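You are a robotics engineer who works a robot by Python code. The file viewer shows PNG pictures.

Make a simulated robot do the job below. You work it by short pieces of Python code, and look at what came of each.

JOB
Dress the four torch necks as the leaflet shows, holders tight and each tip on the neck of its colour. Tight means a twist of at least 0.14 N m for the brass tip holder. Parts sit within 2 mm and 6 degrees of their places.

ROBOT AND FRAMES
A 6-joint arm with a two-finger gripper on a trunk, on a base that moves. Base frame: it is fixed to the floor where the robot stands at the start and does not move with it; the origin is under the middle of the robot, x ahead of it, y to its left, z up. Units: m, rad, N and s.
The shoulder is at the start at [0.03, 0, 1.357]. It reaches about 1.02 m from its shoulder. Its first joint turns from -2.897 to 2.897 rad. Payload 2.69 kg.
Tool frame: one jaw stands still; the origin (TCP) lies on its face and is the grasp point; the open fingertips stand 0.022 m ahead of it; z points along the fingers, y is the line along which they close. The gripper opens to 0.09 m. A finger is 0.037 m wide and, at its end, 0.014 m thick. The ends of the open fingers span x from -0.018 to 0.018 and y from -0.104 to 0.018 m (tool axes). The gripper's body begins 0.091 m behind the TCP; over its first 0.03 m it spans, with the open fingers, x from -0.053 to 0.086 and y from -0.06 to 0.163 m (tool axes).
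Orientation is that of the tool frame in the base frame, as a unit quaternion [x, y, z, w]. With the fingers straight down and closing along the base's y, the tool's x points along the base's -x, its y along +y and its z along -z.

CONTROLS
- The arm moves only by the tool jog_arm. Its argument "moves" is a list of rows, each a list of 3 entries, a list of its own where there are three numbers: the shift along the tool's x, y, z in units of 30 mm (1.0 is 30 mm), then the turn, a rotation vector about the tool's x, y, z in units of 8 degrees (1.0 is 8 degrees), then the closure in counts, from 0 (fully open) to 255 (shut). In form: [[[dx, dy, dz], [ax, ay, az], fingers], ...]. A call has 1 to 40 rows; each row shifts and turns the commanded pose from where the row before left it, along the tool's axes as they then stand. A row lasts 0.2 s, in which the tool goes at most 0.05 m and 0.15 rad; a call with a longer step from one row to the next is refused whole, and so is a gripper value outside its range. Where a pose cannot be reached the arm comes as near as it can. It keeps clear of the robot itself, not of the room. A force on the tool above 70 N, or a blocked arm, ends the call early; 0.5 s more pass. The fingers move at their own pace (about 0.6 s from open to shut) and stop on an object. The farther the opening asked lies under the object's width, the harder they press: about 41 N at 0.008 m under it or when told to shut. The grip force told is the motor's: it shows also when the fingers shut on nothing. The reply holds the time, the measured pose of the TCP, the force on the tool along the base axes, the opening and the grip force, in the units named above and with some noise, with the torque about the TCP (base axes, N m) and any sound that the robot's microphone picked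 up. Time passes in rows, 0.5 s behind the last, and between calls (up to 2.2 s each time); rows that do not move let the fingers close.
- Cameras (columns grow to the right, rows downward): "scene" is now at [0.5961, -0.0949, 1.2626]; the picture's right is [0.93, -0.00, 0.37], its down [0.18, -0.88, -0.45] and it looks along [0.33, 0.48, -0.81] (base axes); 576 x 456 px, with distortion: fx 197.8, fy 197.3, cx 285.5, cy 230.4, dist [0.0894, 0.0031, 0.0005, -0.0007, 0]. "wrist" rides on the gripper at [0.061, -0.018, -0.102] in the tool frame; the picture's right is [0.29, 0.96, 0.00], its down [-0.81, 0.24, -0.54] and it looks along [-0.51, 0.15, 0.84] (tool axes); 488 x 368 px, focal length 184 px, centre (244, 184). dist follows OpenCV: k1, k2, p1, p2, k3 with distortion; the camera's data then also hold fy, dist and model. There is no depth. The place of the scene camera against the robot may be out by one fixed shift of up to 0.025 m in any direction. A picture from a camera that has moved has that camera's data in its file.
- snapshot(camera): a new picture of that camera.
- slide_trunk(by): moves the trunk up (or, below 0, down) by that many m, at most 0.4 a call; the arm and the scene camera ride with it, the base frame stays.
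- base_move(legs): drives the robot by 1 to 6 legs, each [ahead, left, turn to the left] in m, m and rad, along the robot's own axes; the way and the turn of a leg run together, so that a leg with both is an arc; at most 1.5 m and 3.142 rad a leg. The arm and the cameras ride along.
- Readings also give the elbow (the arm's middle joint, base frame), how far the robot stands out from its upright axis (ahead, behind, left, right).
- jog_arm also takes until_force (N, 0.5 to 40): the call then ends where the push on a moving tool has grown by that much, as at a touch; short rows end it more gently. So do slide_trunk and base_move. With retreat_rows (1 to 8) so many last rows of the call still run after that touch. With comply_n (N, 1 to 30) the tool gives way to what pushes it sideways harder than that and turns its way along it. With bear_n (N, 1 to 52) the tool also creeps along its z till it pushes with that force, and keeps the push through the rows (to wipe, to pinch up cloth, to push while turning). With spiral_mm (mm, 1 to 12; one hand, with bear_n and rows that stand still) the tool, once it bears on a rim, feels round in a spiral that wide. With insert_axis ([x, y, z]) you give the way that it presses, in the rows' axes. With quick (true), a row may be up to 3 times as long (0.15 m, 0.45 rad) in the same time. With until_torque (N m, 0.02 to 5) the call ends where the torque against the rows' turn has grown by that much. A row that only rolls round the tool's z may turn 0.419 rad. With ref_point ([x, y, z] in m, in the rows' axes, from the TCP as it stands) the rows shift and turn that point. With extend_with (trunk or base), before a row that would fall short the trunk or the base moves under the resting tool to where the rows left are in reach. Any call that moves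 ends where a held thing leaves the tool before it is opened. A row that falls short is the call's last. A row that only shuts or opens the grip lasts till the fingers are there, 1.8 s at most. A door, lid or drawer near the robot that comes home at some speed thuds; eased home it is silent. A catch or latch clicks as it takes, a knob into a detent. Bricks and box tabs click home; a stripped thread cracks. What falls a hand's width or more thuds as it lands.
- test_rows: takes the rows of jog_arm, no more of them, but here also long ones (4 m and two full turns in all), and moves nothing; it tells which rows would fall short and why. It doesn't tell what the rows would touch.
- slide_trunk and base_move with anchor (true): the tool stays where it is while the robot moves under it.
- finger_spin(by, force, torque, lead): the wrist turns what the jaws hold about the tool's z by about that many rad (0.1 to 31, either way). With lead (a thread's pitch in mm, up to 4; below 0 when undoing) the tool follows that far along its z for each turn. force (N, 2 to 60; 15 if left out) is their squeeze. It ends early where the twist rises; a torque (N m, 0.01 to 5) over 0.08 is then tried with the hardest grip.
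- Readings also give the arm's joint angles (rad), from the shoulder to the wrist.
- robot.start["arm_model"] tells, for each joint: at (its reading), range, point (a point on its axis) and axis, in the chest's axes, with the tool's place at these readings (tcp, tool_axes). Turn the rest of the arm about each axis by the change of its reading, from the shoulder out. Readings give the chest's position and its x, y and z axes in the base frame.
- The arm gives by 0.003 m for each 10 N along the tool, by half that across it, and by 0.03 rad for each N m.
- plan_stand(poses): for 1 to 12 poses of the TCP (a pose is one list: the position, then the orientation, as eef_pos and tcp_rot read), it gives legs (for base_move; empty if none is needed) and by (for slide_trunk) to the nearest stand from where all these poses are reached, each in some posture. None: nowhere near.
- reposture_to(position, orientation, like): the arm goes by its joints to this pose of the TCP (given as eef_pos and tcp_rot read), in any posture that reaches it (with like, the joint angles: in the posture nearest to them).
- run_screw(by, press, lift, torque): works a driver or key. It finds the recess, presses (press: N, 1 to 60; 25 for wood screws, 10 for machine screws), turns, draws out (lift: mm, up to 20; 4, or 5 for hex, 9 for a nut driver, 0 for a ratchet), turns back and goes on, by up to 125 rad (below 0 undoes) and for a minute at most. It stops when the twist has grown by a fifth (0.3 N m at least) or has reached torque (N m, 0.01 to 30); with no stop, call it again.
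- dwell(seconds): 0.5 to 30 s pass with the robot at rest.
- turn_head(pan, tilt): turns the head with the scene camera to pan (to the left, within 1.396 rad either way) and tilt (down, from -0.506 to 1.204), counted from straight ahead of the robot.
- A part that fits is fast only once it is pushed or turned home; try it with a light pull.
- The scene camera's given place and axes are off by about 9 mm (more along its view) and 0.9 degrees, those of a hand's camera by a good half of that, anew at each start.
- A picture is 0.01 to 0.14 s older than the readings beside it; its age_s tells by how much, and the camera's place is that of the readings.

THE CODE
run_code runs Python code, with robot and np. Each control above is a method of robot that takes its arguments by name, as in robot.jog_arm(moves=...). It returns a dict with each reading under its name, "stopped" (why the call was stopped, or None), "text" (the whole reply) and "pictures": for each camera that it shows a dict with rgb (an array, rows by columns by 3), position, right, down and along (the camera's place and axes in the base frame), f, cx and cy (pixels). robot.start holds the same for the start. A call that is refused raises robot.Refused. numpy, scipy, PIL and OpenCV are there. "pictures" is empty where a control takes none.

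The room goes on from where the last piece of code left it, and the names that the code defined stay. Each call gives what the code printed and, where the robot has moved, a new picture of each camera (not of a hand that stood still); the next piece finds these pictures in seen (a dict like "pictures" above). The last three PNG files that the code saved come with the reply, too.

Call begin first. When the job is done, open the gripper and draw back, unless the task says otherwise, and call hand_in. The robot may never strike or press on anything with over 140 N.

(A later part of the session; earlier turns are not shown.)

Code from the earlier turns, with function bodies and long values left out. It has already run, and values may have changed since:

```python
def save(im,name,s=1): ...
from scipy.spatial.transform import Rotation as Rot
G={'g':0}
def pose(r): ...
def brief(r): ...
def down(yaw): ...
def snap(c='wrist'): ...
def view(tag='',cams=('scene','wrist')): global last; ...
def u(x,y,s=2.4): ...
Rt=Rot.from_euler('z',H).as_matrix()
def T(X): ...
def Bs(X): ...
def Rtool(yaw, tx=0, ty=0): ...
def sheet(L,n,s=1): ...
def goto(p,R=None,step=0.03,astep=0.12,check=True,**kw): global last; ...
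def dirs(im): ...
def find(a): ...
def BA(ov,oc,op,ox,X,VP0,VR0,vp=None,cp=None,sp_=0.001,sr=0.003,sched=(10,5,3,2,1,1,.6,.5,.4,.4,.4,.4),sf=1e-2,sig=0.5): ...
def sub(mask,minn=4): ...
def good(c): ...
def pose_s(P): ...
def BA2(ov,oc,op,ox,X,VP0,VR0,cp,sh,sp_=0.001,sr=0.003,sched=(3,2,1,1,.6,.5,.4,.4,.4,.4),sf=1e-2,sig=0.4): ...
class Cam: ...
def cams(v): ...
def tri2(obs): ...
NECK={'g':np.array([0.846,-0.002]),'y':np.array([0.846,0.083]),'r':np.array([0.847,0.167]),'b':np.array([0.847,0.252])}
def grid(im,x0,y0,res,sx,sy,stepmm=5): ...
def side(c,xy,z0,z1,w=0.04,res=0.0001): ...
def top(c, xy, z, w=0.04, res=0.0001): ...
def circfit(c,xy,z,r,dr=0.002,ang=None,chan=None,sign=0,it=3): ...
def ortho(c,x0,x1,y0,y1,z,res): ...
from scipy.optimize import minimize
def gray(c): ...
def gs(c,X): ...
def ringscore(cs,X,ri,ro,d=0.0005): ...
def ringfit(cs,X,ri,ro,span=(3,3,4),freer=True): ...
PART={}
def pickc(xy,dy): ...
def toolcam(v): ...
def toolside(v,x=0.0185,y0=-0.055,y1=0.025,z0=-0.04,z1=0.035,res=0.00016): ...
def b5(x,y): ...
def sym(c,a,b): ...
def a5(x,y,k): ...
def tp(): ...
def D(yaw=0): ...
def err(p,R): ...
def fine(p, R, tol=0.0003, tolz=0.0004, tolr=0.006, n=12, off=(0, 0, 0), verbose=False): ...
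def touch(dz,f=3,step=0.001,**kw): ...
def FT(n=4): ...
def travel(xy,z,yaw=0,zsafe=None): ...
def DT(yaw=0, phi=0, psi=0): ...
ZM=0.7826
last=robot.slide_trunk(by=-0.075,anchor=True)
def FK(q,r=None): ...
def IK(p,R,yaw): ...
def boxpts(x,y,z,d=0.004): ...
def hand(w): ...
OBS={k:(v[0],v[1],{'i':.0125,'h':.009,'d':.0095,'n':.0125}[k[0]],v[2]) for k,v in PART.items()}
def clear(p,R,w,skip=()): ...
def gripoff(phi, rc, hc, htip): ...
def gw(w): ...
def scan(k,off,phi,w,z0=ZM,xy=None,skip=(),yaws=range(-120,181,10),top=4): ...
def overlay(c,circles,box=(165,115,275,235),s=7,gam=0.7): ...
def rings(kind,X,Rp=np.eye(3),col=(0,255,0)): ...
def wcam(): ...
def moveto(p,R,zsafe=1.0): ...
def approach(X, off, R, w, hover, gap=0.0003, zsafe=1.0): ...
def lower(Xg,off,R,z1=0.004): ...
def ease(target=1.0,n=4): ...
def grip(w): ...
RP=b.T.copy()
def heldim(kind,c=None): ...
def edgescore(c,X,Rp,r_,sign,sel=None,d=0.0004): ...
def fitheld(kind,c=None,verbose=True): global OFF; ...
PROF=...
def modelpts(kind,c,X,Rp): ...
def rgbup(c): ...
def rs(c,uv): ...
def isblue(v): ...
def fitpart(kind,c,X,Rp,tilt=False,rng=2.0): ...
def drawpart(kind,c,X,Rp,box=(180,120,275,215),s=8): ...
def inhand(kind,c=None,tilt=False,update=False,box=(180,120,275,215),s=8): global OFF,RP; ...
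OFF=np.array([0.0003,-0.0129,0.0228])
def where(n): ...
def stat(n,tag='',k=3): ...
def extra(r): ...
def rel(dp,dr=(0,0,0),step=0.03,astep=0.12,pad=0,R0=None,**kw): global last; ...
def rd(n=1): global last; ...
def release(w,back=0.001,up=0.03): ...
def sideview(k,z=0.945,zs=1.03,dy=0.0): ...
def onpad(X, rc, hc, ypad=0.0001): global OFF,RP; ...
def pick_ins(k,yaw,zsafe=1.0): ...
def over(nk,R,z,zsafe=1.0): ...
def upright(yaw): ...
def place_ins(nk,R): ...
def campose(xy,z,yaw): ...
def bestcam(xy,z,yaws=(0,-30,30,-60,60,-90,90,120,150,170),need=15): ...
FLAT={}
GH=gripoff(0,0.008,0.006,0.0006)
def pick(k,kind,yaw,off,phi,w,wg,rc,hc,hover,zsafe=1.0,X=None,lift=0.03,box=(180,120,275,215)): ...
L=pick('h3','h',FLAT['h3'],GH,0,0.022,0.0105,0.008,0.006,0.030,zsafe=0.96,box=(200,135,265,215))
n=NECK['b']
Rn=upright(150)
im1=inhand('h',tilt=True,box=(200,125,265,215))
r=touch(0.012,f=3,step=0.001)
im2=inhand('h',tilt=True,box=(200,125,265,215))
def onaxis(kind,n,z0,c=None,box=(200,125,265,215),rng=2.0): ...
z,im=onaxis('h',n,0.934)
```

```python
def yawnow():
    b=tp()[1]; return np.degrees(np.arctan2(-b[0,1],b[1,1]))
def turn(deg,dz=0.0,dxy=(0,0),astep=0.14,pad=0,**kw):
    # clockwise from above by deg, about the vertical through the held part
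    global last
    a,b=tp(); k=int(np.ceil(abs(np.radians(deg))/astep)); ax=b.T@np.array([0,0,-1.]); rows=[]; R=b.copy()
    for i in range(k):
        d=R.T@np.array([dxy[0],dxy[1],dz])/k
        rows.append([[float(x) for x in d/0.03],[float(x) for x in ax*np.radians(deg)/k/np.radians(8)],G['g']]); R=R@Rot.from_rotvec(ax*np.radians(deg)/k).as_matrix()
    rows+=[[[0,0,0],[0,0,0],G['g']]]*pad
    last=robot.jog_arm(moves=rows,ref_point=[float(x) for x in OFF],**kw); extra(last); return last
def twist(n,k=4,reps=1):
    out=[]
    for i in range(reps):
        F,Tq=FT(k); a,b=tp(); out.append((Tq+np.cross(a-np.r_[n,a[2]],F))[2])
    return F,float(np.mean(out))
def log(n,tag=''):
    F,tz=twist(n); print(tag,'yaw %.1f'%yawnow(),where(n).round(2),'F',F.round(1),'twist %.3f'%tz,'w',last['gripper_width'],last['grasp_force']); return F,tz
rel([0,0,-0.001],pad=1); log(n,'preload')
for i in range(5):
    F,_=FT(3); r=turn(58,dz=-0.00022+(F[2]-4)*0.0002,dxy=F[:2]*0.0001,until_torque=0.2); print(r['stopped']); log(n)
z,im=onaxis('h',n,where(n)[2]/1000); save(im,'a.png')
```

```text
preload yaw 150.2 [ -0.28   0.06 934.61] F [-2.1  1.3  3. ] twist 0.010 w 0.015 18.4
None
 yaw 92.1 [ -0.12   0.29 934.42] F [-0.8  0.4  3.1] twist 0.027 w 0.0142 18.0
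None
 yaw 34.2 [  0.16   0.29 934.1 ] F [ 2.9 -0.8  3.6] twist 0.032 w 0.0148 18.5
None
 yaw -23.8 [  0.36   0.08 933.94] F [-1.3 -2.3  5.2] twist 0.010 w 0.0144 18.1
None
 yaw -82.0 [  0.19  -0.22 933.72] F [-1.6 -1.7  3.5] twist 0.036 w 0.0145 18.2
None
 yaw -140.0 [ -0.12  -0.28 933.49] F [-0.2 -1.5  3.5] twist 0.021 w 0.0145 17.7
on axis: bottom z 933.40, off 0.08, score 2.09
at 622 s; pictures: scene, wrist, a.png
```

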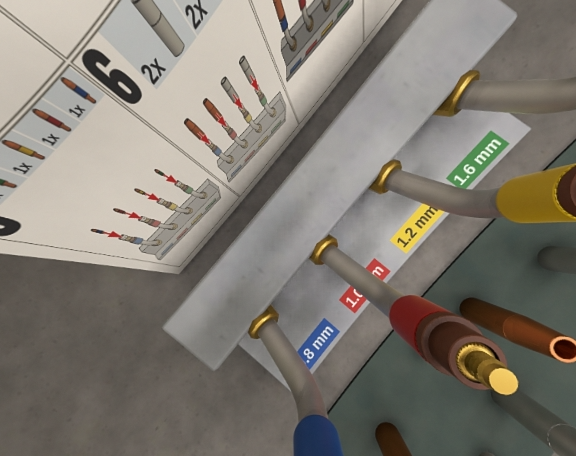

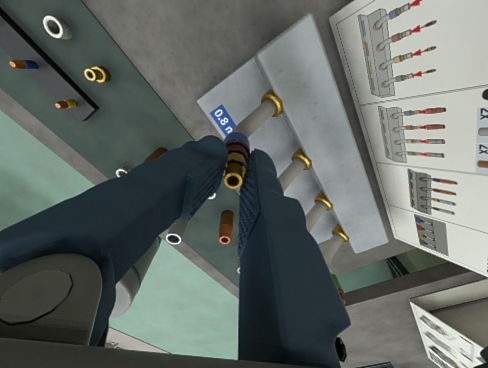

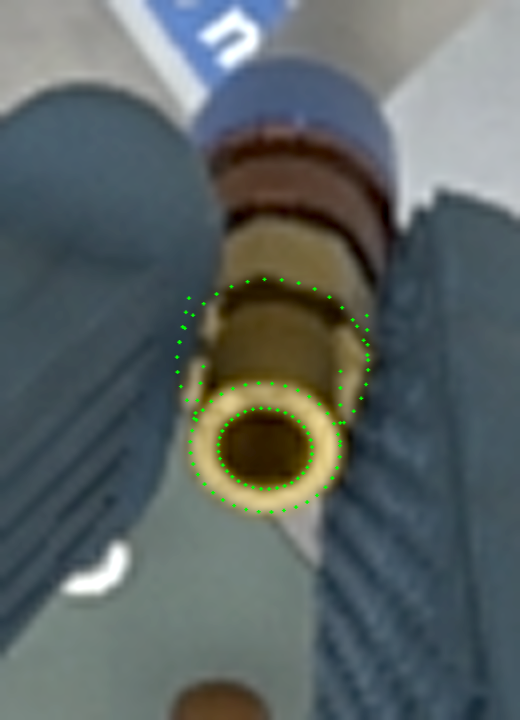

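```python
PITCH=0.0015
def regrip(n,zb,back=270,wg=0.0105,zt=0.0228):
    # zb: height of the holder's bottom
    global OFF,RP
    ease(0.5); y0=yawnow(); y1=y0+back
    G['g']=gw(0.028); rd(1); a,b=tp()
    rel(b[:,1]*0.0055+[0,0,0.0012],R0=b,pad=1); a,b=tp(); OFF=b.T@(np.r_[n,zb]-a)
    if back: r=turn(-back,astep=0.14,pad=1)
    R=D(y1); OFF=np.array([0.0,-0.0084,zt]); RP=R.T.copy()
    fine(np.r_[n,zb],R,off=OFF+[0,-0.002,0],tol=0.0007,tolz=0.0004,tolr=0.008,n=6)
    e=fine(np.r_[n,zb],R,off=OFF,tol=0.0004,tolz=0.0004,tolr=0.012,n=5)
    G['g']=gw(wg) if wg>0 else 255; rd(1); rd(2); a,b=tp(); OFF=b.T@(np.r_[n,zb]-a)
    print('regrip OFF',(OFF*1000).round(2),end=' '); log(n)
def stroke(n,deg=270,seg=90,zstop=0.9294,fz=2.0):
    done=0
    while done<deg-1:
        F,_=FT(3); z=where(n)[2]/1000; d=min(seg,deg-done,(z-zstop)/PITCH*360)
        if d<10: return False
        r=turn(d,dz=-PITCH*d/360+(F[2]-fz)*0.0002,dxy=F[:2]*0.0001,until_torque=0.12); done+=d
        F,tz=log(n)
        if r['stopped'] or tz>0.1: print('stopped',r['stopped']); return False
    return True
for i in range(3):
    zb=where(n)[2]/1000; regrip(n,zb)
    if not stroke(n): break
z,im=onaxis('h',n,where(n)[2]/1000); save(im,'a.png')
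```

```text
regrip OFF [-0.3  -8.11 22.89]  yaw 129.8 [ -0.03   0.05 933.52] F [-0.9  0.4  0.2] twist 0.042 w 0.0138 19.7
 yaw 40.1 [ -0.08  -0.03 934.13] F [-1.   0.3  3.6] twist -0.005 w 0.0132 15.7
 yaw -50.3 [  0.1    0.08 933.86] F [-0.1 -0.8  2.7] twist -0.004 w 0.0132 15.5
 yaw -140.1 [  0.09  -0.1  933.57] F [-1.2  1.4  3.1] twist 0.020 w 0.0132 15.2
regrip OFF [ 0.04 -8.2  22.87]  yaw 129.8 [ -0.01   0.02 933.48] F [-0.3  0.5  0.4] twist -0.014 w 0.0134 13.5
 yaw 39.4 [  0.07   0.14 933.38] F [ 1.4 -2.1  3.1] twist 0.022 w 0.0134 12.6
 yaw -50.2 [  0.08   0.01 932.93] F [ 0.9 -1.7  3.3] twist 0.005 w 0.0134 12.0
 yaw -140.1 [  0.02  -0.02 932.63] F [ 1.9 -1.1  0.8] twist -0.034 w 0.0134 12.4
regrip OFF [-0.32 -8.24 22.58]  yaw 129.8 [ -0.01   0.01 932.63] F [-0.2  0.6  0.5] twist -0.005 w 0.0132 12.7
 yaw 39.4 [  0.01   0.03 932.43] F [1.6 0.5 3.4] twist -0.003 w 0.0132 12.4
 yaw -50.4 [ -0.     0.02 932.13] F [1.7 0.9 2.8] twist -0.004 w 0.0132 12.6
 yaw -140.1 [  0.07  -0.06 931.77] F [-0.6  0.9  0.9] twist -0.019 w 0.0132 12.6
on axis: bottom z 929.87, off 0.05, score 2.04
at 707 s; pictures: scene, wrist, a.png
```

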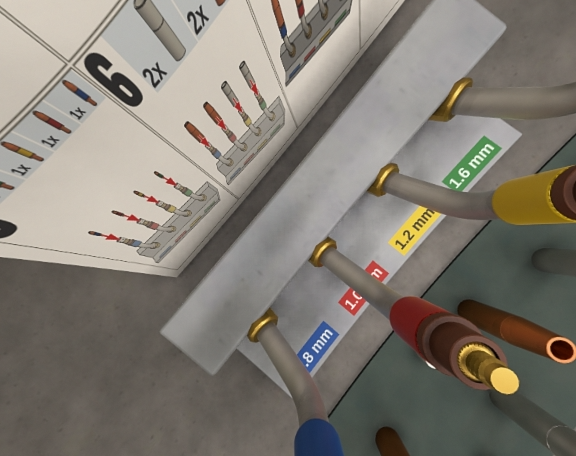

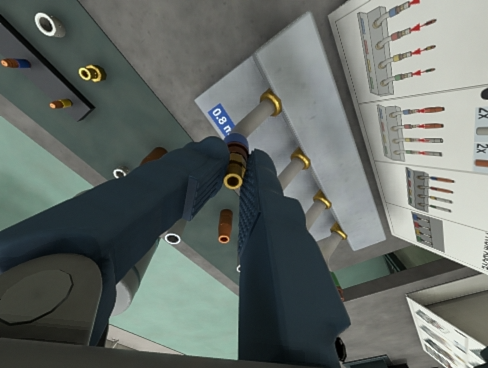

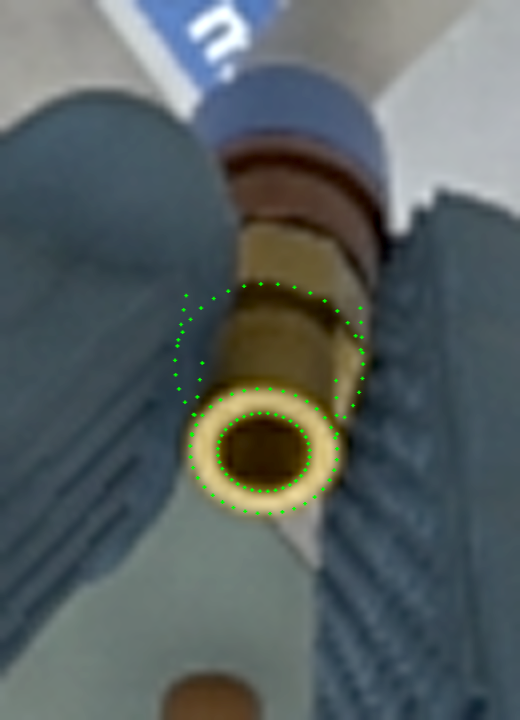

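```python
def stroke(n,zb,deg=270,seg=90,fz=1.5,ut=0.12,astep=0.14,lim=0.07):
    done=0
    while done<deg-1:
        F,_=FT(3); d=min(seg,deg-done); y0=yawnow()
        r=turn(d,dz=-PITCH*d/360+(F[2]-fz)*0.0002,dxy=F[:2]*0.0001,until_torque=ut,astep=astep); st=r['stopped']
        dd=(y0-yawnow()+20)%360-20; done+=dd; zb-=PITCH*dd/360
        F,tz=log(n,'zb %.2f'%(zb*1000))
        if st or tz>lim: print('stopped',st); return zb,True
    return zb,False
zb=0.9300
regrip(n,zb,wg=0.007,zt=0.0240)
zb,hit=stroke(n,zb,deg=270,seg=45,astep=0.06)
z,im=onaxis('h',n,zb); save(im,'a.png')
```

```text
regrip OFF [ 0.12 -8.03 23.96]  yaw 129.8 [ -0.     0.02 930.01] F [-0.6  0.8  1. ] twist -0.008 w 0.0133 28.2
zb 929.81 yaw 84.9 [ -0.02   0.16 930.19] F [ 0.7 -0.9  1.4] twist -0.004 w 0.0125 27.4
zb 929.63 yaw 40.0 [  0.01   0.21 930.15] F [ 3.3 -1.2  1.2] twist -0.025 w 0.0125 27.8
zb 929.44 yaw -4.8 [  0.15   0.16 930.04] F [ 2.3 -2.   1.3] twist 0.010 w 0.0125 27.2
zb 929.25 yaw -49.8 [  0.21  -0.02 929.96] F [-0.8 -1.4  0.8] twist -0.015 w 0.0125 27.4
zb 929.06 yaw -94.7 [  0.16  -0.22 929.87] F [-1.7 -0.6  0.8] twist -0.046 w 0.0125 27.1
zb 928.88 yaw -140.0 [ -0.05  -0.29 929.68] F [-2.2  0.1  0.2] twist 0.027 w 0.0125 27.3
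on axis: bottom z 928.80, off 0.12, score 2.09
at 750 s; pictures: scene, wrist, a.png
```

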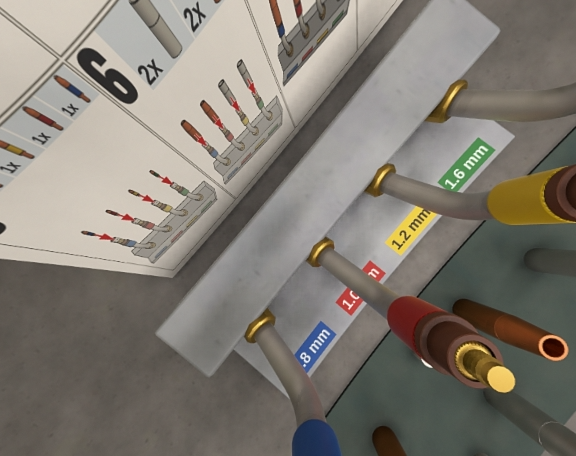

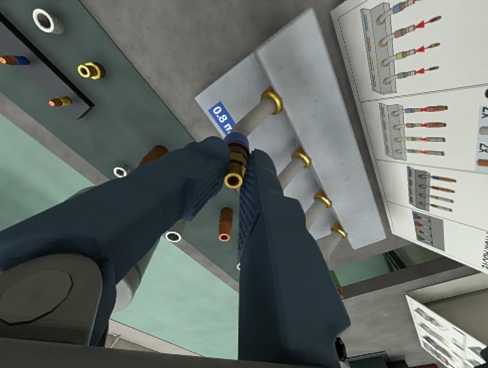

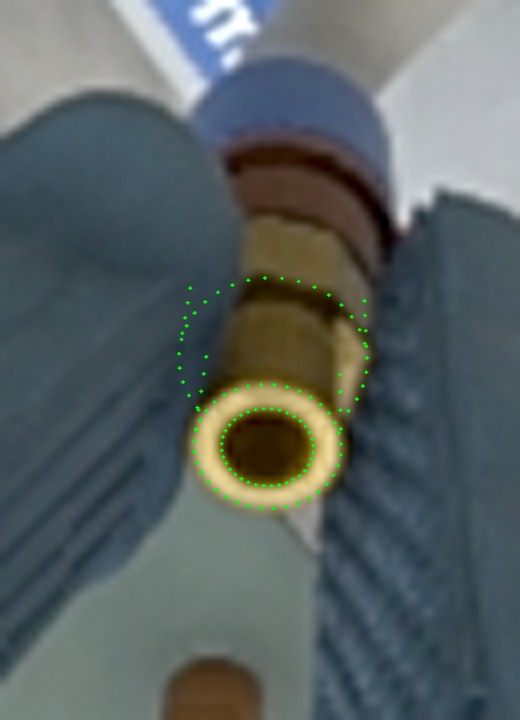

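```python
regrip(n,zb,back=225,wg=0.006,zt=0.0240)
zb,hit=stroke(n,zb,deg=210,seg=15,astep=0.03,ut=0.10,lim=0.075)
print(twist(n,reps=8))
z,im=onaxis('h',n,zb); save(im,'a.png')
```

```text
regrip OFF [-0.34 -8.01 23.88]  yaw 84.7 [ -0.    -0.03 928.88] F [ 1.1 -1.8  1.3] twist 0.034 w 0.0129 35.5
zb 928.82 yaw 69.9 [ -0.06   0.03 929.16] F [2.9 0.9 1.2] twist 0.006 w 0.0129 35.7
zb 928.75 yaw 54.9 [ -0.1    0.   929.18] F [ 2.6 -0.6  1.2] twist 0.033 w 0.0129 35.4
zb 928.69 yaw 39.8 [ -0.07   0.03 929.26] F [-0.3  0.2  1. ] twist 0.020 w 0.0129 35.8
   >> stopped in row 9: the torque grew by the amount asked; the commanded pose is now the measured one
zb 928.64 yaw 27.0 [ -0.17   0.1  929.26] F [-0.3 -0.9  1.4] twist 0.015 w 0.0129 35.5
stopped stopped in row 9: the torque grew by the amount asked; the commanded pose is now the measured one
(array([-0.1149, -0.873 ,  1.23  ]), 0.009429728853804137)
on axis: bottom z 927.64, off 0.29, score 1.18
at 787 s; pictures: scene, wrist, a.png
```

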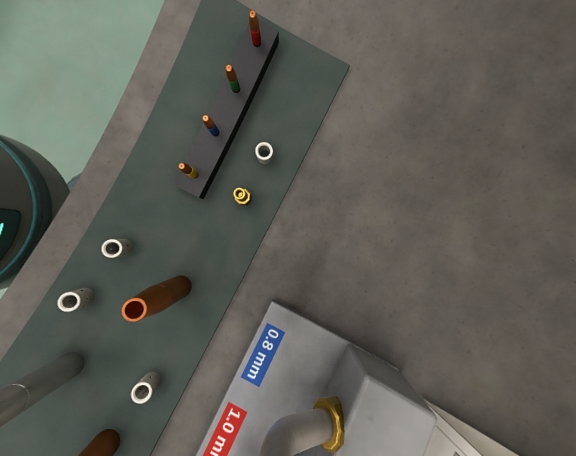

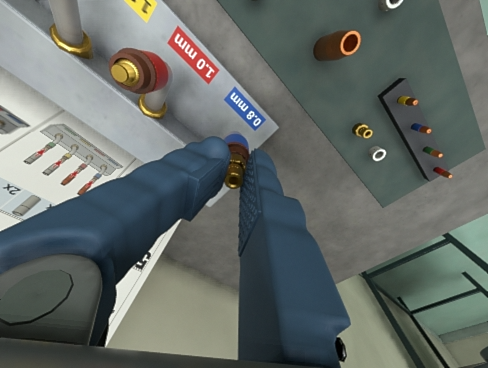

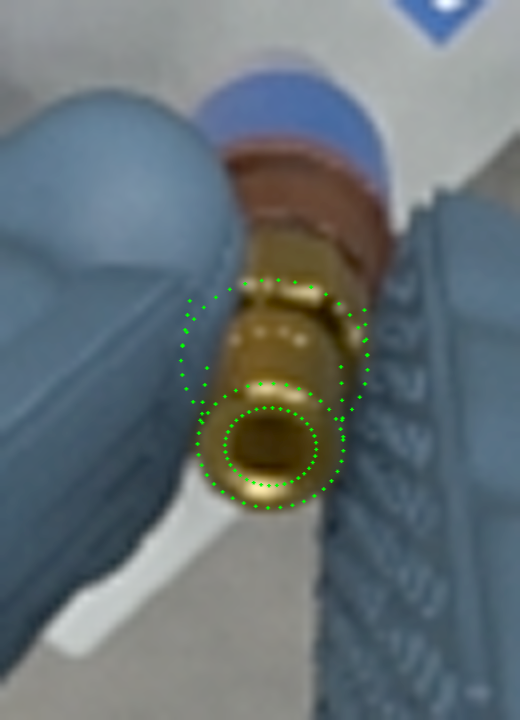

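```python
def tighten(n,target=0.2,step=2,nmax=14):
    for i in range(nmax):
        turn(step,astep=0.02); F,tz=twist(n,k=3,reps=4)
        print('yaw %.2f'%yawnow(),'twist %.3f'%tz,'F',F.round(1),where(n).round(2),last['gripper_width'])
        if tz>target: return True
    return False
print(tighten(n,0.17,2,10))
save(onaxis('h',n,zb)[1],'a.png')
```

```text
yaw 25.41 twist 0.018 F [ 0.4 -0.7  1.1] [ -0.16   0.03 929.34] 0.0129
yaw 22.99 twist 0.030 F [ 0.8 -0.9  1.4] [ -0.14   0.06 929.3 ] 0.0129
yaw 21.08 twist 0.009 F [-0.2 -1.4  1.4] [ -0.05   0.14 929.35] 0.0129
yaw 19.16 twist 0.030 F [ 0.9 -1.2  1.1] [ -0.05   0.16 929.39] 0.0129
yaw 17.14 twist 0.034 F [-0.8  1.8  1.6] [ -0.02   0.18 929.35] 0.0129
yaw 15.24 twist 0.038 F [-0.6  1.3  1.2] [  0.06   0.16 929.38] 0.0129
yaw 13.20 twist 0.049 F [ 0.7 -1.7  0.7] [  0.01   0.12 929.36] 0.0129
yaw 11.22 twist 0.018 F [ 0.6 -1.7  1.2] [ -0.07   0.22 929.45] 0.0129
yaw 9.24 twist 0.058 F [ 0.5 -1.5  1.5] [  0.05   0.26 929.44] 0.0129
yaw 7.28 twist 0.048 F [ 1.  -1.9  0.9] [ -0.03   0.17 929.49] 0.0129
False
on axis: bottom z 929.26, off 0.07, score 1.27
at 821 s; pictures: scene, wrist, a.png
```

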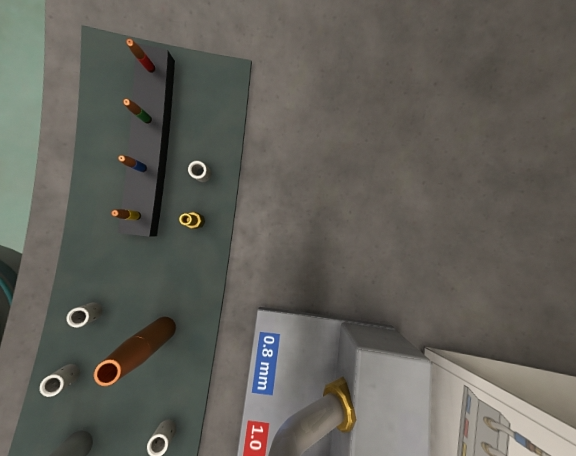

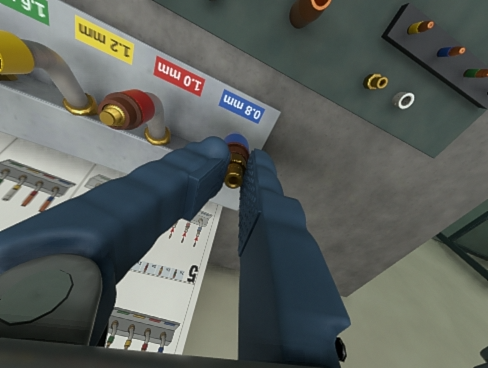

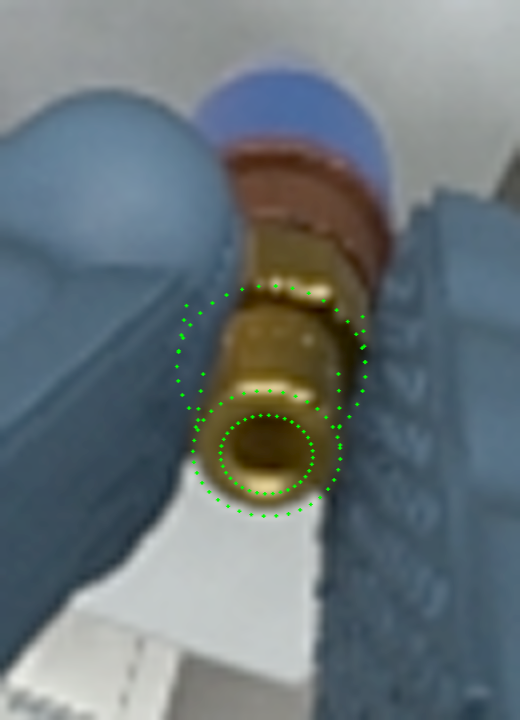

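```python
print(tighten(n,0.19,6,14))
save(onaxis('h',n,zb)[1],'a.png')
```

```text
yaw 1.35 twist 0.087 F [ 0.3 -2.1  1.2] [  0.05   0.21 929.63] 0.0129
yaw -4.70 twist 0.087 F [0.5 0.4 1.2] [  0.02   0.28 929.79] 0.0129
yaw -10.82 twist 0.077 F [ 1.2 -0.2  1.1] [ -0.11   0.5  929.76] 0.0134
yaw -16.61 twist 0.078 F [ 1.9 -0.8  1.1] [  0.1    0.58 929.8 ] 0.0134
yaw -22.90 twist 0.062 F [-2.7  0.1  1.4] [ -0.06   0.78 930.  ] 0.0134
yaw -29.04 twist 0.055 F [-2.7 -0.4  3. ] [  0.36   0.62 930.01] 0.0134
yaw -35.09 twist -0.017 F [-3.2 -0.2  0.2] [  0.23   0.58 930.02] 0.0134
yaw -40.95 twist -0.020 F [-2.3 -0.2  3.4] [  0.45   0.24 929.88] 0.0127
yaw -46.66 twist -0.028 F [-2.2 -1.3  0.5] [  0.35   0.02 929.88] 0.0127
yaw -52.68 twist 0.043 F [ 0.6 -2.5  1.2] [  0.35  -0.11 929.98] 0.0126
yaw -58.73 twist 0.085 F [-2.7 -1.2  2.7] [  0.57  -0.17 930.05] 0.0129
yaw -64.83 twist 0.065 F [ 2.  -1.   2.8] [  0.65  -0.1  930.12] 0.0131
yaw -70.82 twist 0.078 F [ 2.2 -0.2  0.9] [  0.68   0.23 930.08] 0.0131
yaw -76.92 twist 0.076 F [ 2.5 -0.5  3. ] [  0.6    0.44 930.09] 0.0131
False
on axis: bottom z 928.48, off 0.09, score 1.46
at 880 s; pictures: scene, wrist, a.png
```

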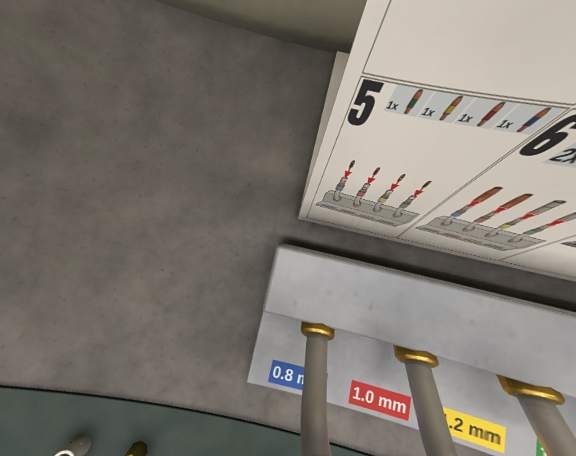

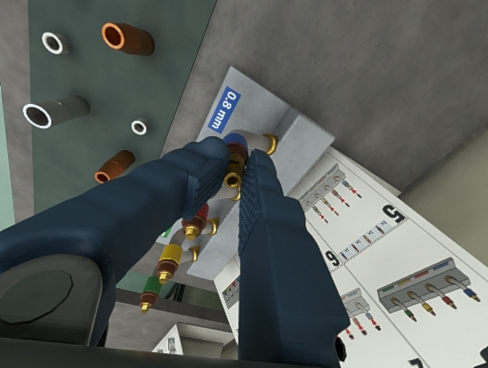

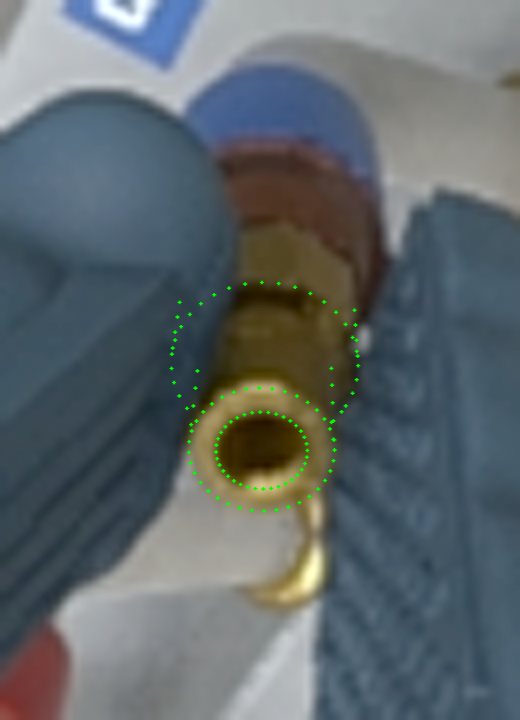

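```python
ZS=0.9284
def regrip_t(n,zb,y1,phi=8.0,htip=0.0004):
    global OFF,RP
    ease(0.5); y0=yawnow()
    G['g']=gw(0.029); rd(1); a,b=tp(); u_=b[:,1]*[1,1,0]
    rel(u_*0.005+[0,0,0.003],R0=b,pad=1); a,b=tp(); OFF=b.T@(np.r_[n,zb]-a)
    if abs(y1-y0)>3: turn(y0-y1,pad=1)
    R=DT(y1,phi); off=gripoff(phi,0.008,0.0118,htip); u_=R[:,1]*[1,1,0]
    goto(Bs(np.r_[n,zb+0.003]+u_*0.004-R@off),Rt@R,astep=0.05)
    fine(np.r_[n,zb]+u_*0.0025,R,off=off,tol=0.0007,tolz=0.0003,tolr=0.008,n=6)
    print(fine(np.r_[n,zb]+u_*0.0002,R,off=off,tol=0.0004,tolz=0.0003,tolr=0.012,n=5))
    G['g']=255; rd(1); rd(2); a,b=tp(); OFF=b.T@(np.r_[n,zb]-a); RP=b.T.copy()
    print('regrip OFF',(OFF*1000).round(2),'want',(off*1000).round(2),end=' '); log(n)
regrip_t(n,ZS,41)
F,_=FT(); rel([0,0,(F[2]-4.5)*0.0003],pad=2); log(n)
save(onaxis('h',n,ZS)[1],'a.png')
```

```text
(array([ 0.2156, -0.3986,  0.2304]), array([-1.1011,  1.1557,  2.0103]), 5)
regrip OFF [-0.15 -9.53 21.05] want [ 0.   -9.56 21.46]  yaw 40.8 [ -0.02   0.01 928.38] F [0.1 3.3 0.9] twist -0.085 w 0.0151 40.7
 yaw 40.8 [ -0.07  -0.02 928.4 ] F [-1.6  1.3  3.3] twist -0.048 w 0.0151 41.2
on axis: bottom z 929.20, off 0.30, score 1.47
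at 898 s; pictures: scene, wrist, a.png
```

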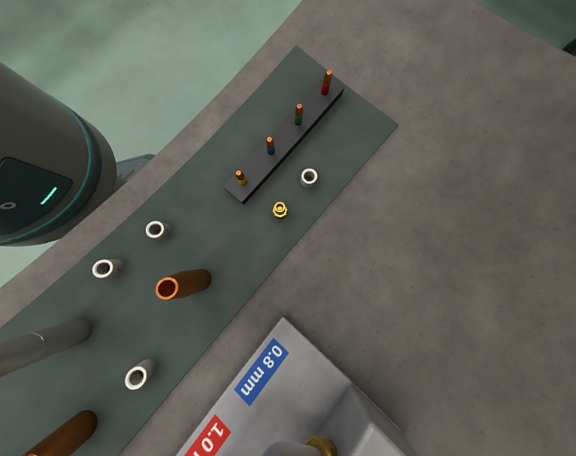

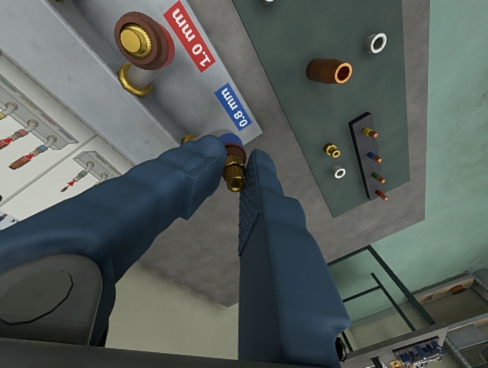

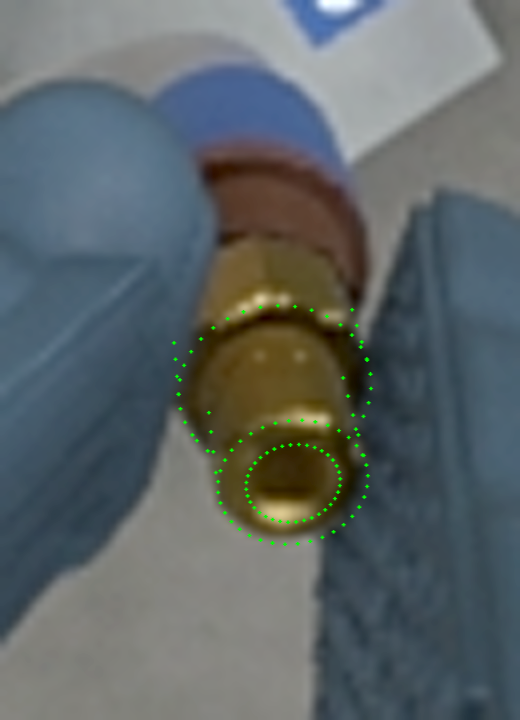

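```python
def tighten(n,target=0.2,step=5,nmax=12,astep=0.03,fz=4.0):
    F,_=FT(3)
    for i in range(nmax):
        r=turn(step,astep=astep,dz=(F[2]-fz)*0.0001,dxy=F[:2]*0.00005); t0=T(r['torque'])[2]; F,tz=twist(n,k=3,reps=4)
        print('yaw %.2f'%yawnow(),'twist %.3f'%tz,'(first %.2f)'%t0,'F',F.round(1),where(n).round(2),last['gripper_width'])
        if tz>target: return True
    return False
print(tighten(n,0.19,5,11))
save(onaxis('h',n,ZS)[1],'a.png')
```

```text
yaw 36.06 twist 0.071 (first 0.13) F [-1.7  1.2  3.6] [ -0.42  -0.46 928.46] 0.0151
yaw 31.28 twist 0.112 (first 0.30) F [-0.5  0.8  3.6] [ -0.19  -0.3  928.54] 0.0151
yaw 26.25 twist 0.084 (first 0.28) F [-2.2  2.7  4.2] [ -0.19  -0.26 928.45] 0.0151
yaw 21.23 twist 0.081 (first 0.28) F [-2.1  1.8  3.5] [ -0.18  -0.12 928.5 ] 0.0151
yaw 16.20 twist 0.114 (first 0.24) F [-1.4  1.9  3.6] [ -0.06  -0.1  928.6 ] 0.0151
yaw 11.44 twist 0.107 (first 0.27) F [-0.4  2.3  4.1] [ -0.05  -0.07 928.56] 0.0151
yaw 6.44 twist 0.140 (first 0.30) F [0.3 2.  4.2] [  0.24   0.09 928.71] 0.0156
yaw 1.46 twist 0.104 (first 0.28) F [-0.8  1.5  4. ] [  0.04   0.16 928.73] 0.0156
yaw -3.65 twist 0.114 (first 0.18) F [-0.3  1.6  2.5] [  0.14   0.27 928.77] 0.0158
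yaw -8.98 twist 0.031 (first 0.18) F [-1.4  1.4  4.7] [  0.02   0.24 928.96] 0.0158
yaw -13.71 twist 0.106 (first 0.14) F [1.2 3.1 5.7] [  0.54   0.15 928.95] 0.0158
False
on axis: bottom z 929.21, off 0.08, score 1.54
at 939 s; pictures: scene, wrist, a.png
```

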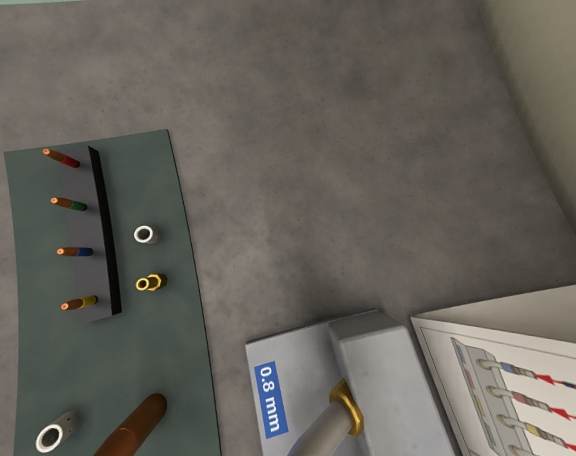

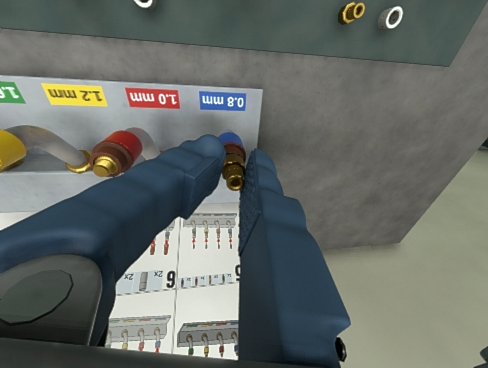

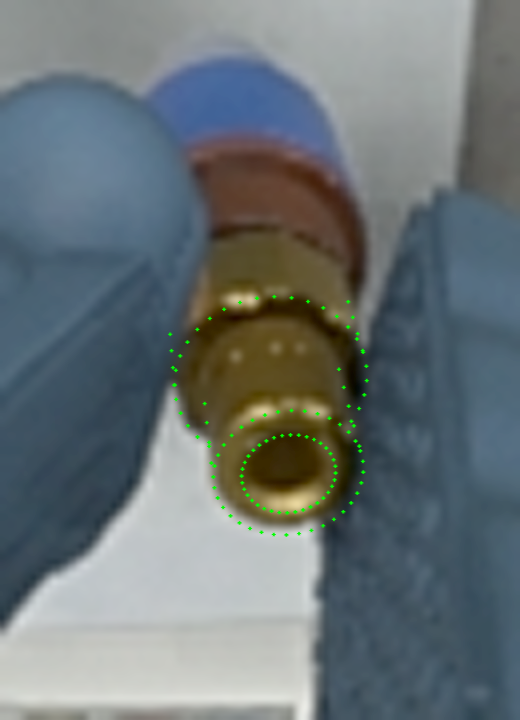

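```python
def letgo(w=0.029,back=0.004,up=0.04):
    ease(0.5); G['g']=gw(w); rd(1); rd(1); a,b=tp(); u_=b[:,1]*[1,1,0]
    rel(u_*back+[0,0,0.0005],pad=1); r=rel([0,0,up],step=0.004,until_force=4); print('released',r['stopped'],brief(r))
letgo(); OBS['Nb']=(n[0],n[1],.0125,.955)
def octphase(c,xy,z):
    def sc(q):
        th=np.radians(q[2]+45*np.arange(8)); n_=np.c_[np.cos(th),np.sin(th),0*th]; t_=np.c_[-np.sin(th),np.cos(th),0*th]
        P=np.r_[q[:2]/1000,z]+t_[:,None]*np.linspace(-.003,.003,7)[None,:,None]
        return (gs(c,P+n_[:,None]*(.008-.0003))-gs(c,P+n_[:,None]*(.008+.0003))).mean()
    q0=max((np.r_[np.array(xy)*1000,a] for a in range(0,45,3)),key=sc)
    f=minimize(lambda q:-sc(q),q0,method='Nelder-Mead',options=dict(initial_simplex=q0+np.r_[np.zeros((1,3)),np.diag([.2,.2,2])])); return f.x
def topview(k,z=1.02,zs=1.02):
    p,R=campose(NECK[k],z,-90); moveto(p,R,zs); return cams(view('top '+k))[0]
c=topview('b'); print(octphase(c,n,0.940)); im1=top(c,n,0.940,w=0.035,res=0.00005)
c=sideview('b',z=0.955,zs=1.0); save(np.hstack([im1,side(c,n,0.900,0.970)]),'a.png')
```

```text
released None t=947.0 p=[0.7955, 0.3982, 0.9927] q=[0.038, 0.997, 0.07, 0.006] F=[-0.2, 0.0, 0.1] T=[-0.03, -0.01, 0.0] w=0.0288 gf=0.0 stop=None
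[847.2566 250.6839  13.1542]
at 959 s; pictures: scene, wrist, a.png
```

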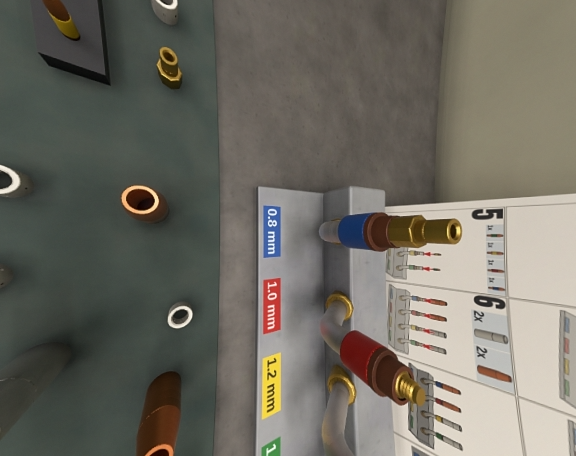

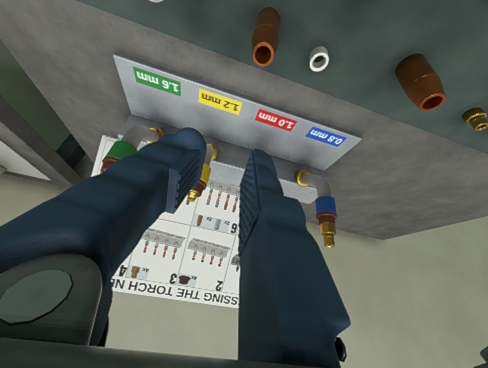

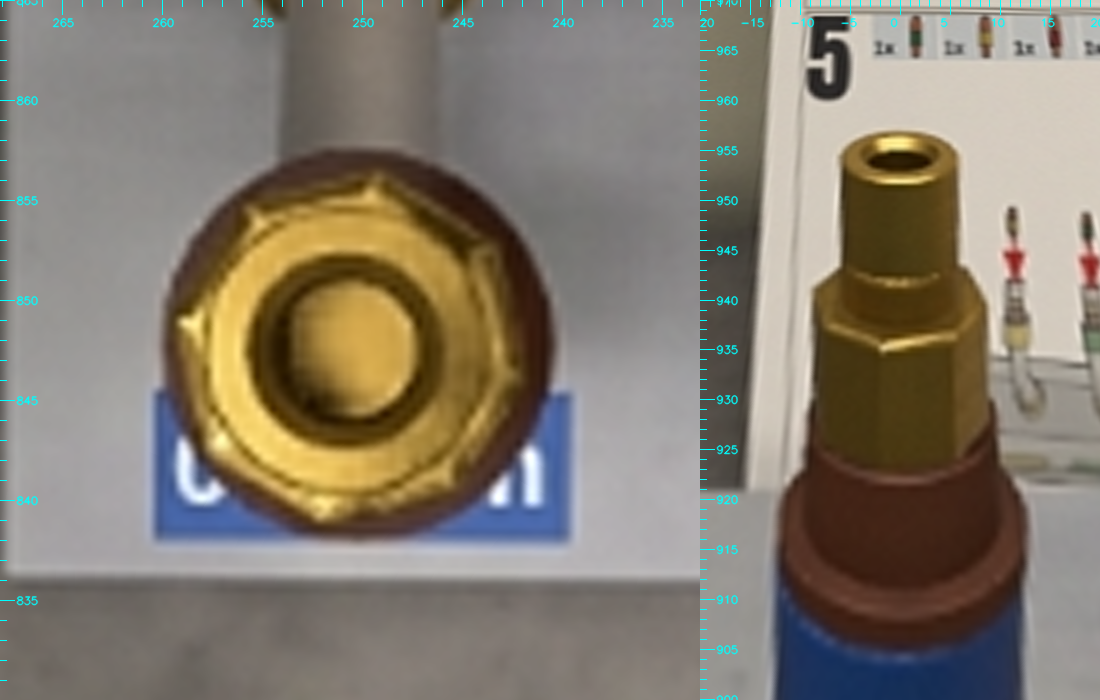

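```python
def start_holder(k,yaw,nk):
    global OFF
    L=pick(k,'h',yaw,GH,0,0.022,0.0105,0.008,0.006,0.030,zsafe=1.0,box=(200,125,265,215))
    OFF[1]=-0.0081; n=NECK[nk]; Rn=upright(148)
    over(nk,Rn,0.95,zsafe=1.01); im1=inhand('h',tilt=True,box=(200,125,265,215))
    print(fine(np.r_[n,0.9395],Rn,off=OFF,tol=0.00025,tolz=0.0008,tolr=0.005))
    r=touch(0.012,f=3,step=0.001); stat(n,'touch')
    z,im2=onaxis('h',n,0.9346); save(np.hstack([L[2],im1,im2]),'a.png'); return n
n=start_holder('h1',FLAT['h1'],'g'); print(last['joint angles'])
```

```text
hover (array([-0.0988, -0.1174, -0.4994]), array([-0.6671,  3.5484, -3.4586]), 3)
seen offset (array([-0.0873, -0.1176]), np.float64(1.5724605321884155))
near (array([-0.1937, -0.0491, -0.3316]), array([-0.2814, -3.8508,  1.9551]), 2)
final (array([-0.3606,  0.0828,  0.2775]), array([-0.3366, -3.9174,  2.042 ]), 2) [0.1446 0.2598 0.05  ]
grip t=973.6 p=[0.7081, -0.0001, 0.806] q=[-0.254, 0.967, 0.002, -0.004] F=[0.18, -0.28, 0.18] T=[0.0, 0.0, 0.03] w=0.015 gf=20.1 stop=None
slid 1.08 OFF [ 0.3327 -7.9256 23.0022]
in hand [ 0.7063 -8.0618 22.9911] change [ 0.3736 -0.1362 -0.0112] axis [-0.0345  0.0114 -0.9993] score 1.50
t=975.1 p=[0.709, -0.001, 0.835] q=[-0.254, 0.967, 0.001, -0.003] F=[-0.4, -0.1, -0.4] T=[-0.02, -0.02, 0.02] w=0.015 gf=20.1 stop=None
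in hand [-1.983  -7.4787 22.9858] change [-2.3157  0.4469 -0.0164] axis [ 0.0301 -0.0141 -0.9994] score 1.44
in hand [-0.9303 -7.4296 22.9973] change [-1.2629  0.6704 -0.005 ] axis [ 0.0043 -0.0119 -0.9999] score 1.95
(array([-0.0097, -0.1457, -0.2121]), array([-0.6695, -2.3901, -1.5539]), 1)
touch [  0.11  -0.08 933.85] F [-0.7  0.5  1.5] T [-0.05  0.06  0.  ] w 0.0149 18.7 
on axis: bottom z 934.76, off 0.07, score 1.73
[0.223, 0.595, 0.0, 1.278, -0.007, 1.267, -2.805]
at 986 s; pictures: scene, wrist, a.png
```

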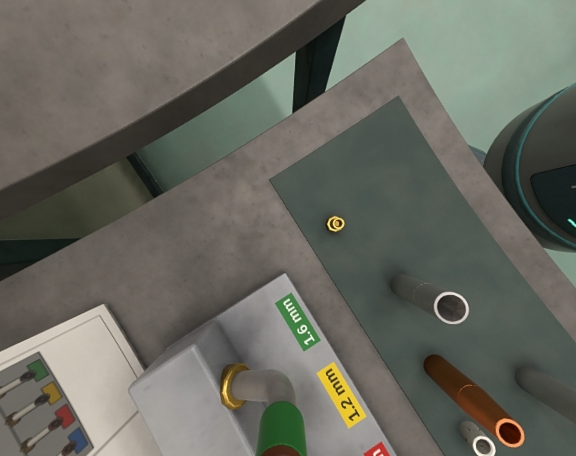

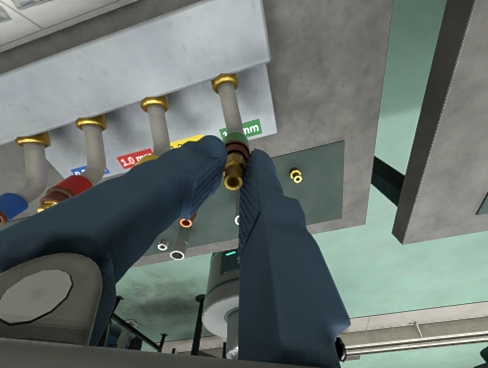

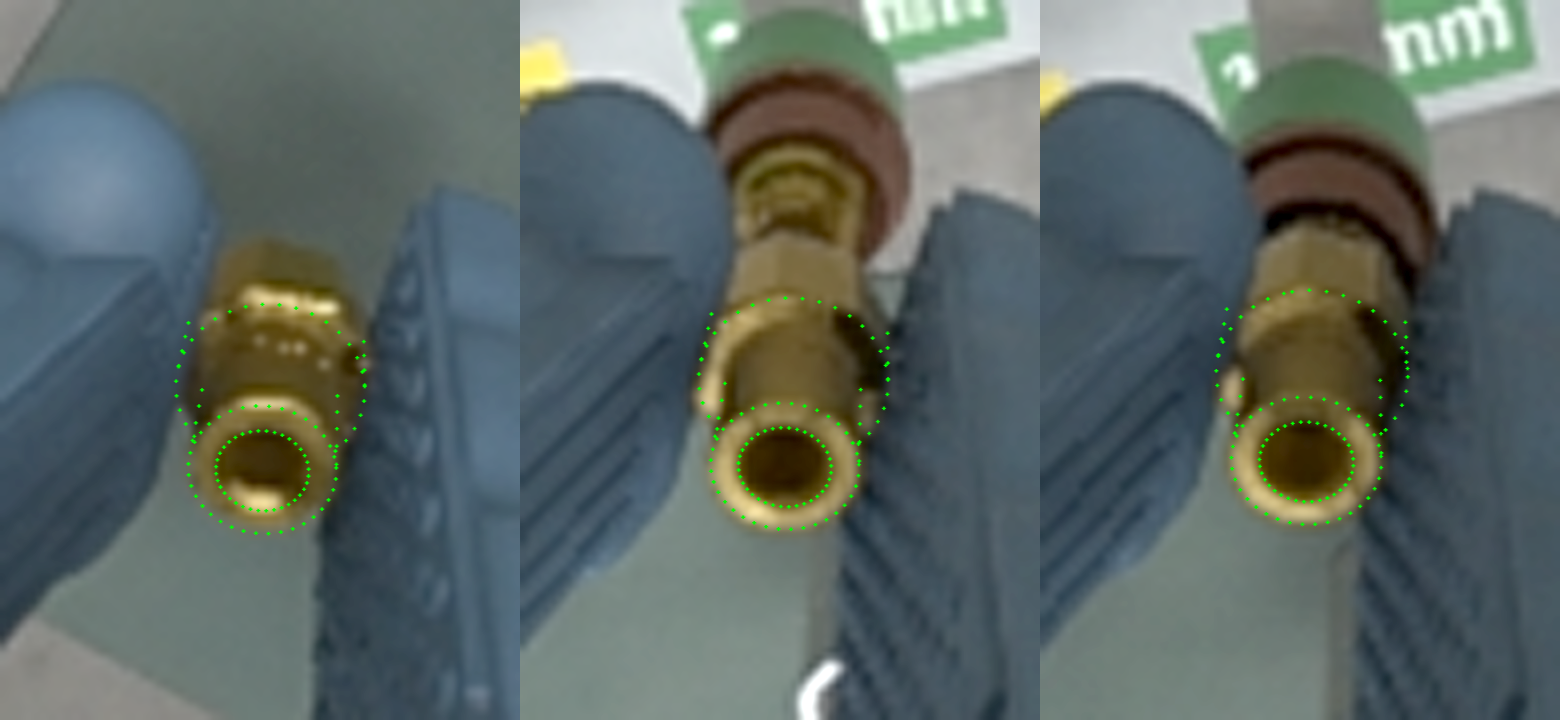

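```python
def rundown(n):
    global OFF
    zb=0.9346; a,b=tp(); OFF=b.T@(np.r_[n,zb]-a)
    rel([0,0,-0.0008],pad=1); log(n,'preload')
    zb,hit=stroke(n,zb,deg=yawnow()+140,seg=72,fz=3.5,ut=0.15,lim=0.1)
    z,im1=onaxis('h',n,zb)
    if hit or abs(z-zb)>0.0008: save(im1,'a.png'); raise RuntimeError('first stroke')
    for back in (270,270,270,225):
        regrip(n,zb,back=back,wg=0.009,zt=0.0240)
        zb,hit=stroke(n,zb,deg=back,seg=90,ut=0.15,lim=0.1)
        z,im2=onaxis('h',n,zb)
        if hit: break
    save(np.hstack([im1,im2]),'a.png'); return zb
zb=rundown(n)
```

```text
preload yaw 148.1 [ -0.05  -0.04 934.57] F [-1.1  0.5  3. ] twist -0.010 w 0.0149 19.2
zb 934.30 yaw 76.1 [  0.01   0.12 934.41] F [-0.4  0.2  1.1] twist -0.041 w 0.0149 19.0
zb 934.00 yaw 3.7 [  0.08   0.18 934.08] F [-0.6 -1.2  3.7] twist 0.006 w 0.0149 18.9
zb 933.70 yaw -68.2 [  0.15   0.06 933.81] F [-1.7 -2.6  3.6] twist -0.015 w 0.0149 19.4
zb 933.40 yaw -139.5 [  0.14  -0.01 933.62] F [-2.3  0.1  1.2] twist -0.024 w 0.0149 19.0
on axis: bottom z 933.61, off 0.03, score 1.46
regrip OFF [-0.14 -8.11 24.46]  yaw 130.4 [  0.02   0.01 933.44] F [2.6 1.  1.2] twist -0.013 w 0.0128 23.5
zb 933.02 yaw 40.2 [  0.03   0.2  933.1 ] F [-0.5 -0.6  1.4] twist -0.004 w 0.0128 23.4
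zb 932.65 yaw -49.6 [  0.24   0.19 932.84] F [-0.1 -1.4  1. ] twist -0.018 w 0.0128 22.5
zb 932.27 yaw -139.6 [  0.2   -0.18 932.58] F [-2.3  0.9 -0. ] twist -0.008 w 0.0128 22.9
on axis: bottom z 932.45, off 0.08, score 1.30
regrip OFF [-0.14 -8.05 24.18]  yaw 130.5 [ -0.05  -0.01 932.21] F [ 4.3 -0.3  0.5] twist -0.006 w 0.0132 23.3
zb 931.90 yaw 40.5 [  0.     0.21 932.03] F [ 3.7 -1.6  0.5] twist -0.004 w 0.0132 23.3
zb 931.52 yaw -49.8 [  0.17   0.04 931.82] F [ 2.5 -0.5  0.9] twist 0.004 w 0.0128 23.0
zb 931.15 yaw -139.3 [  0.06  -0.16 931.57] F [ 0.7  2.4 -0.1] twist 0.017 w 0.0128 22.6
on axis: bottom z 931.48, off 0.23, score 1.40
regrip OFF [ 0.2  -8.15 24.72]  yaw 130.8 [  0.02   0.   931.18] F [2.4 1.3 0.9] twist -0.046 w 0.0129 20.9
zb 930.77 yaw 40.8 [  0.02   0.11 930.83] F [2.7 1.1 0.7] twist 0.017 w 0.0129 20.8
zb 930.40 yaw -49.1 [  0.09   0.07 930.57] F [0.1 1.6 0.5] twist 0.009 w 0.0129 21.3
zb 930.02 yaw -139.1 [  0.01  -0.03 930.23] F [-1.5  1.4  0.2] twist -0.042 w 0.0133 21.1
on axis: bottom z 930.14, off 0.50, score 1.38
regrip OFF [ 0.24 -8.03 23.98]  yaw 85.9 [ -0.1   -0.01 930.02] F [ 1.5 -0.4  1.5] twist 0.002 w 0.0132 21.7
zb 929.65 yaw -4.3 [ -0.05   0.29 930.08] F [-1.4 -1.4 -0.1] twist 0.050 w 0.0132 20.1
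zb 929.27 yaw -94.3 [  0.25   0.17 929.81] F [-0.3 -0.4  1. ] twist -0.024 w 0.0132 20.0
zb 929.08 yaw -138.8 [  0.26  -0.07 929.67] F [ 2.5 -1.5  1.5] twist 0.007 w 0.0127 19.1
on axis: bottom z 929.22, off 0.30, score 1.29
at 1110 s; pictures: scene, wrist, a.png
```

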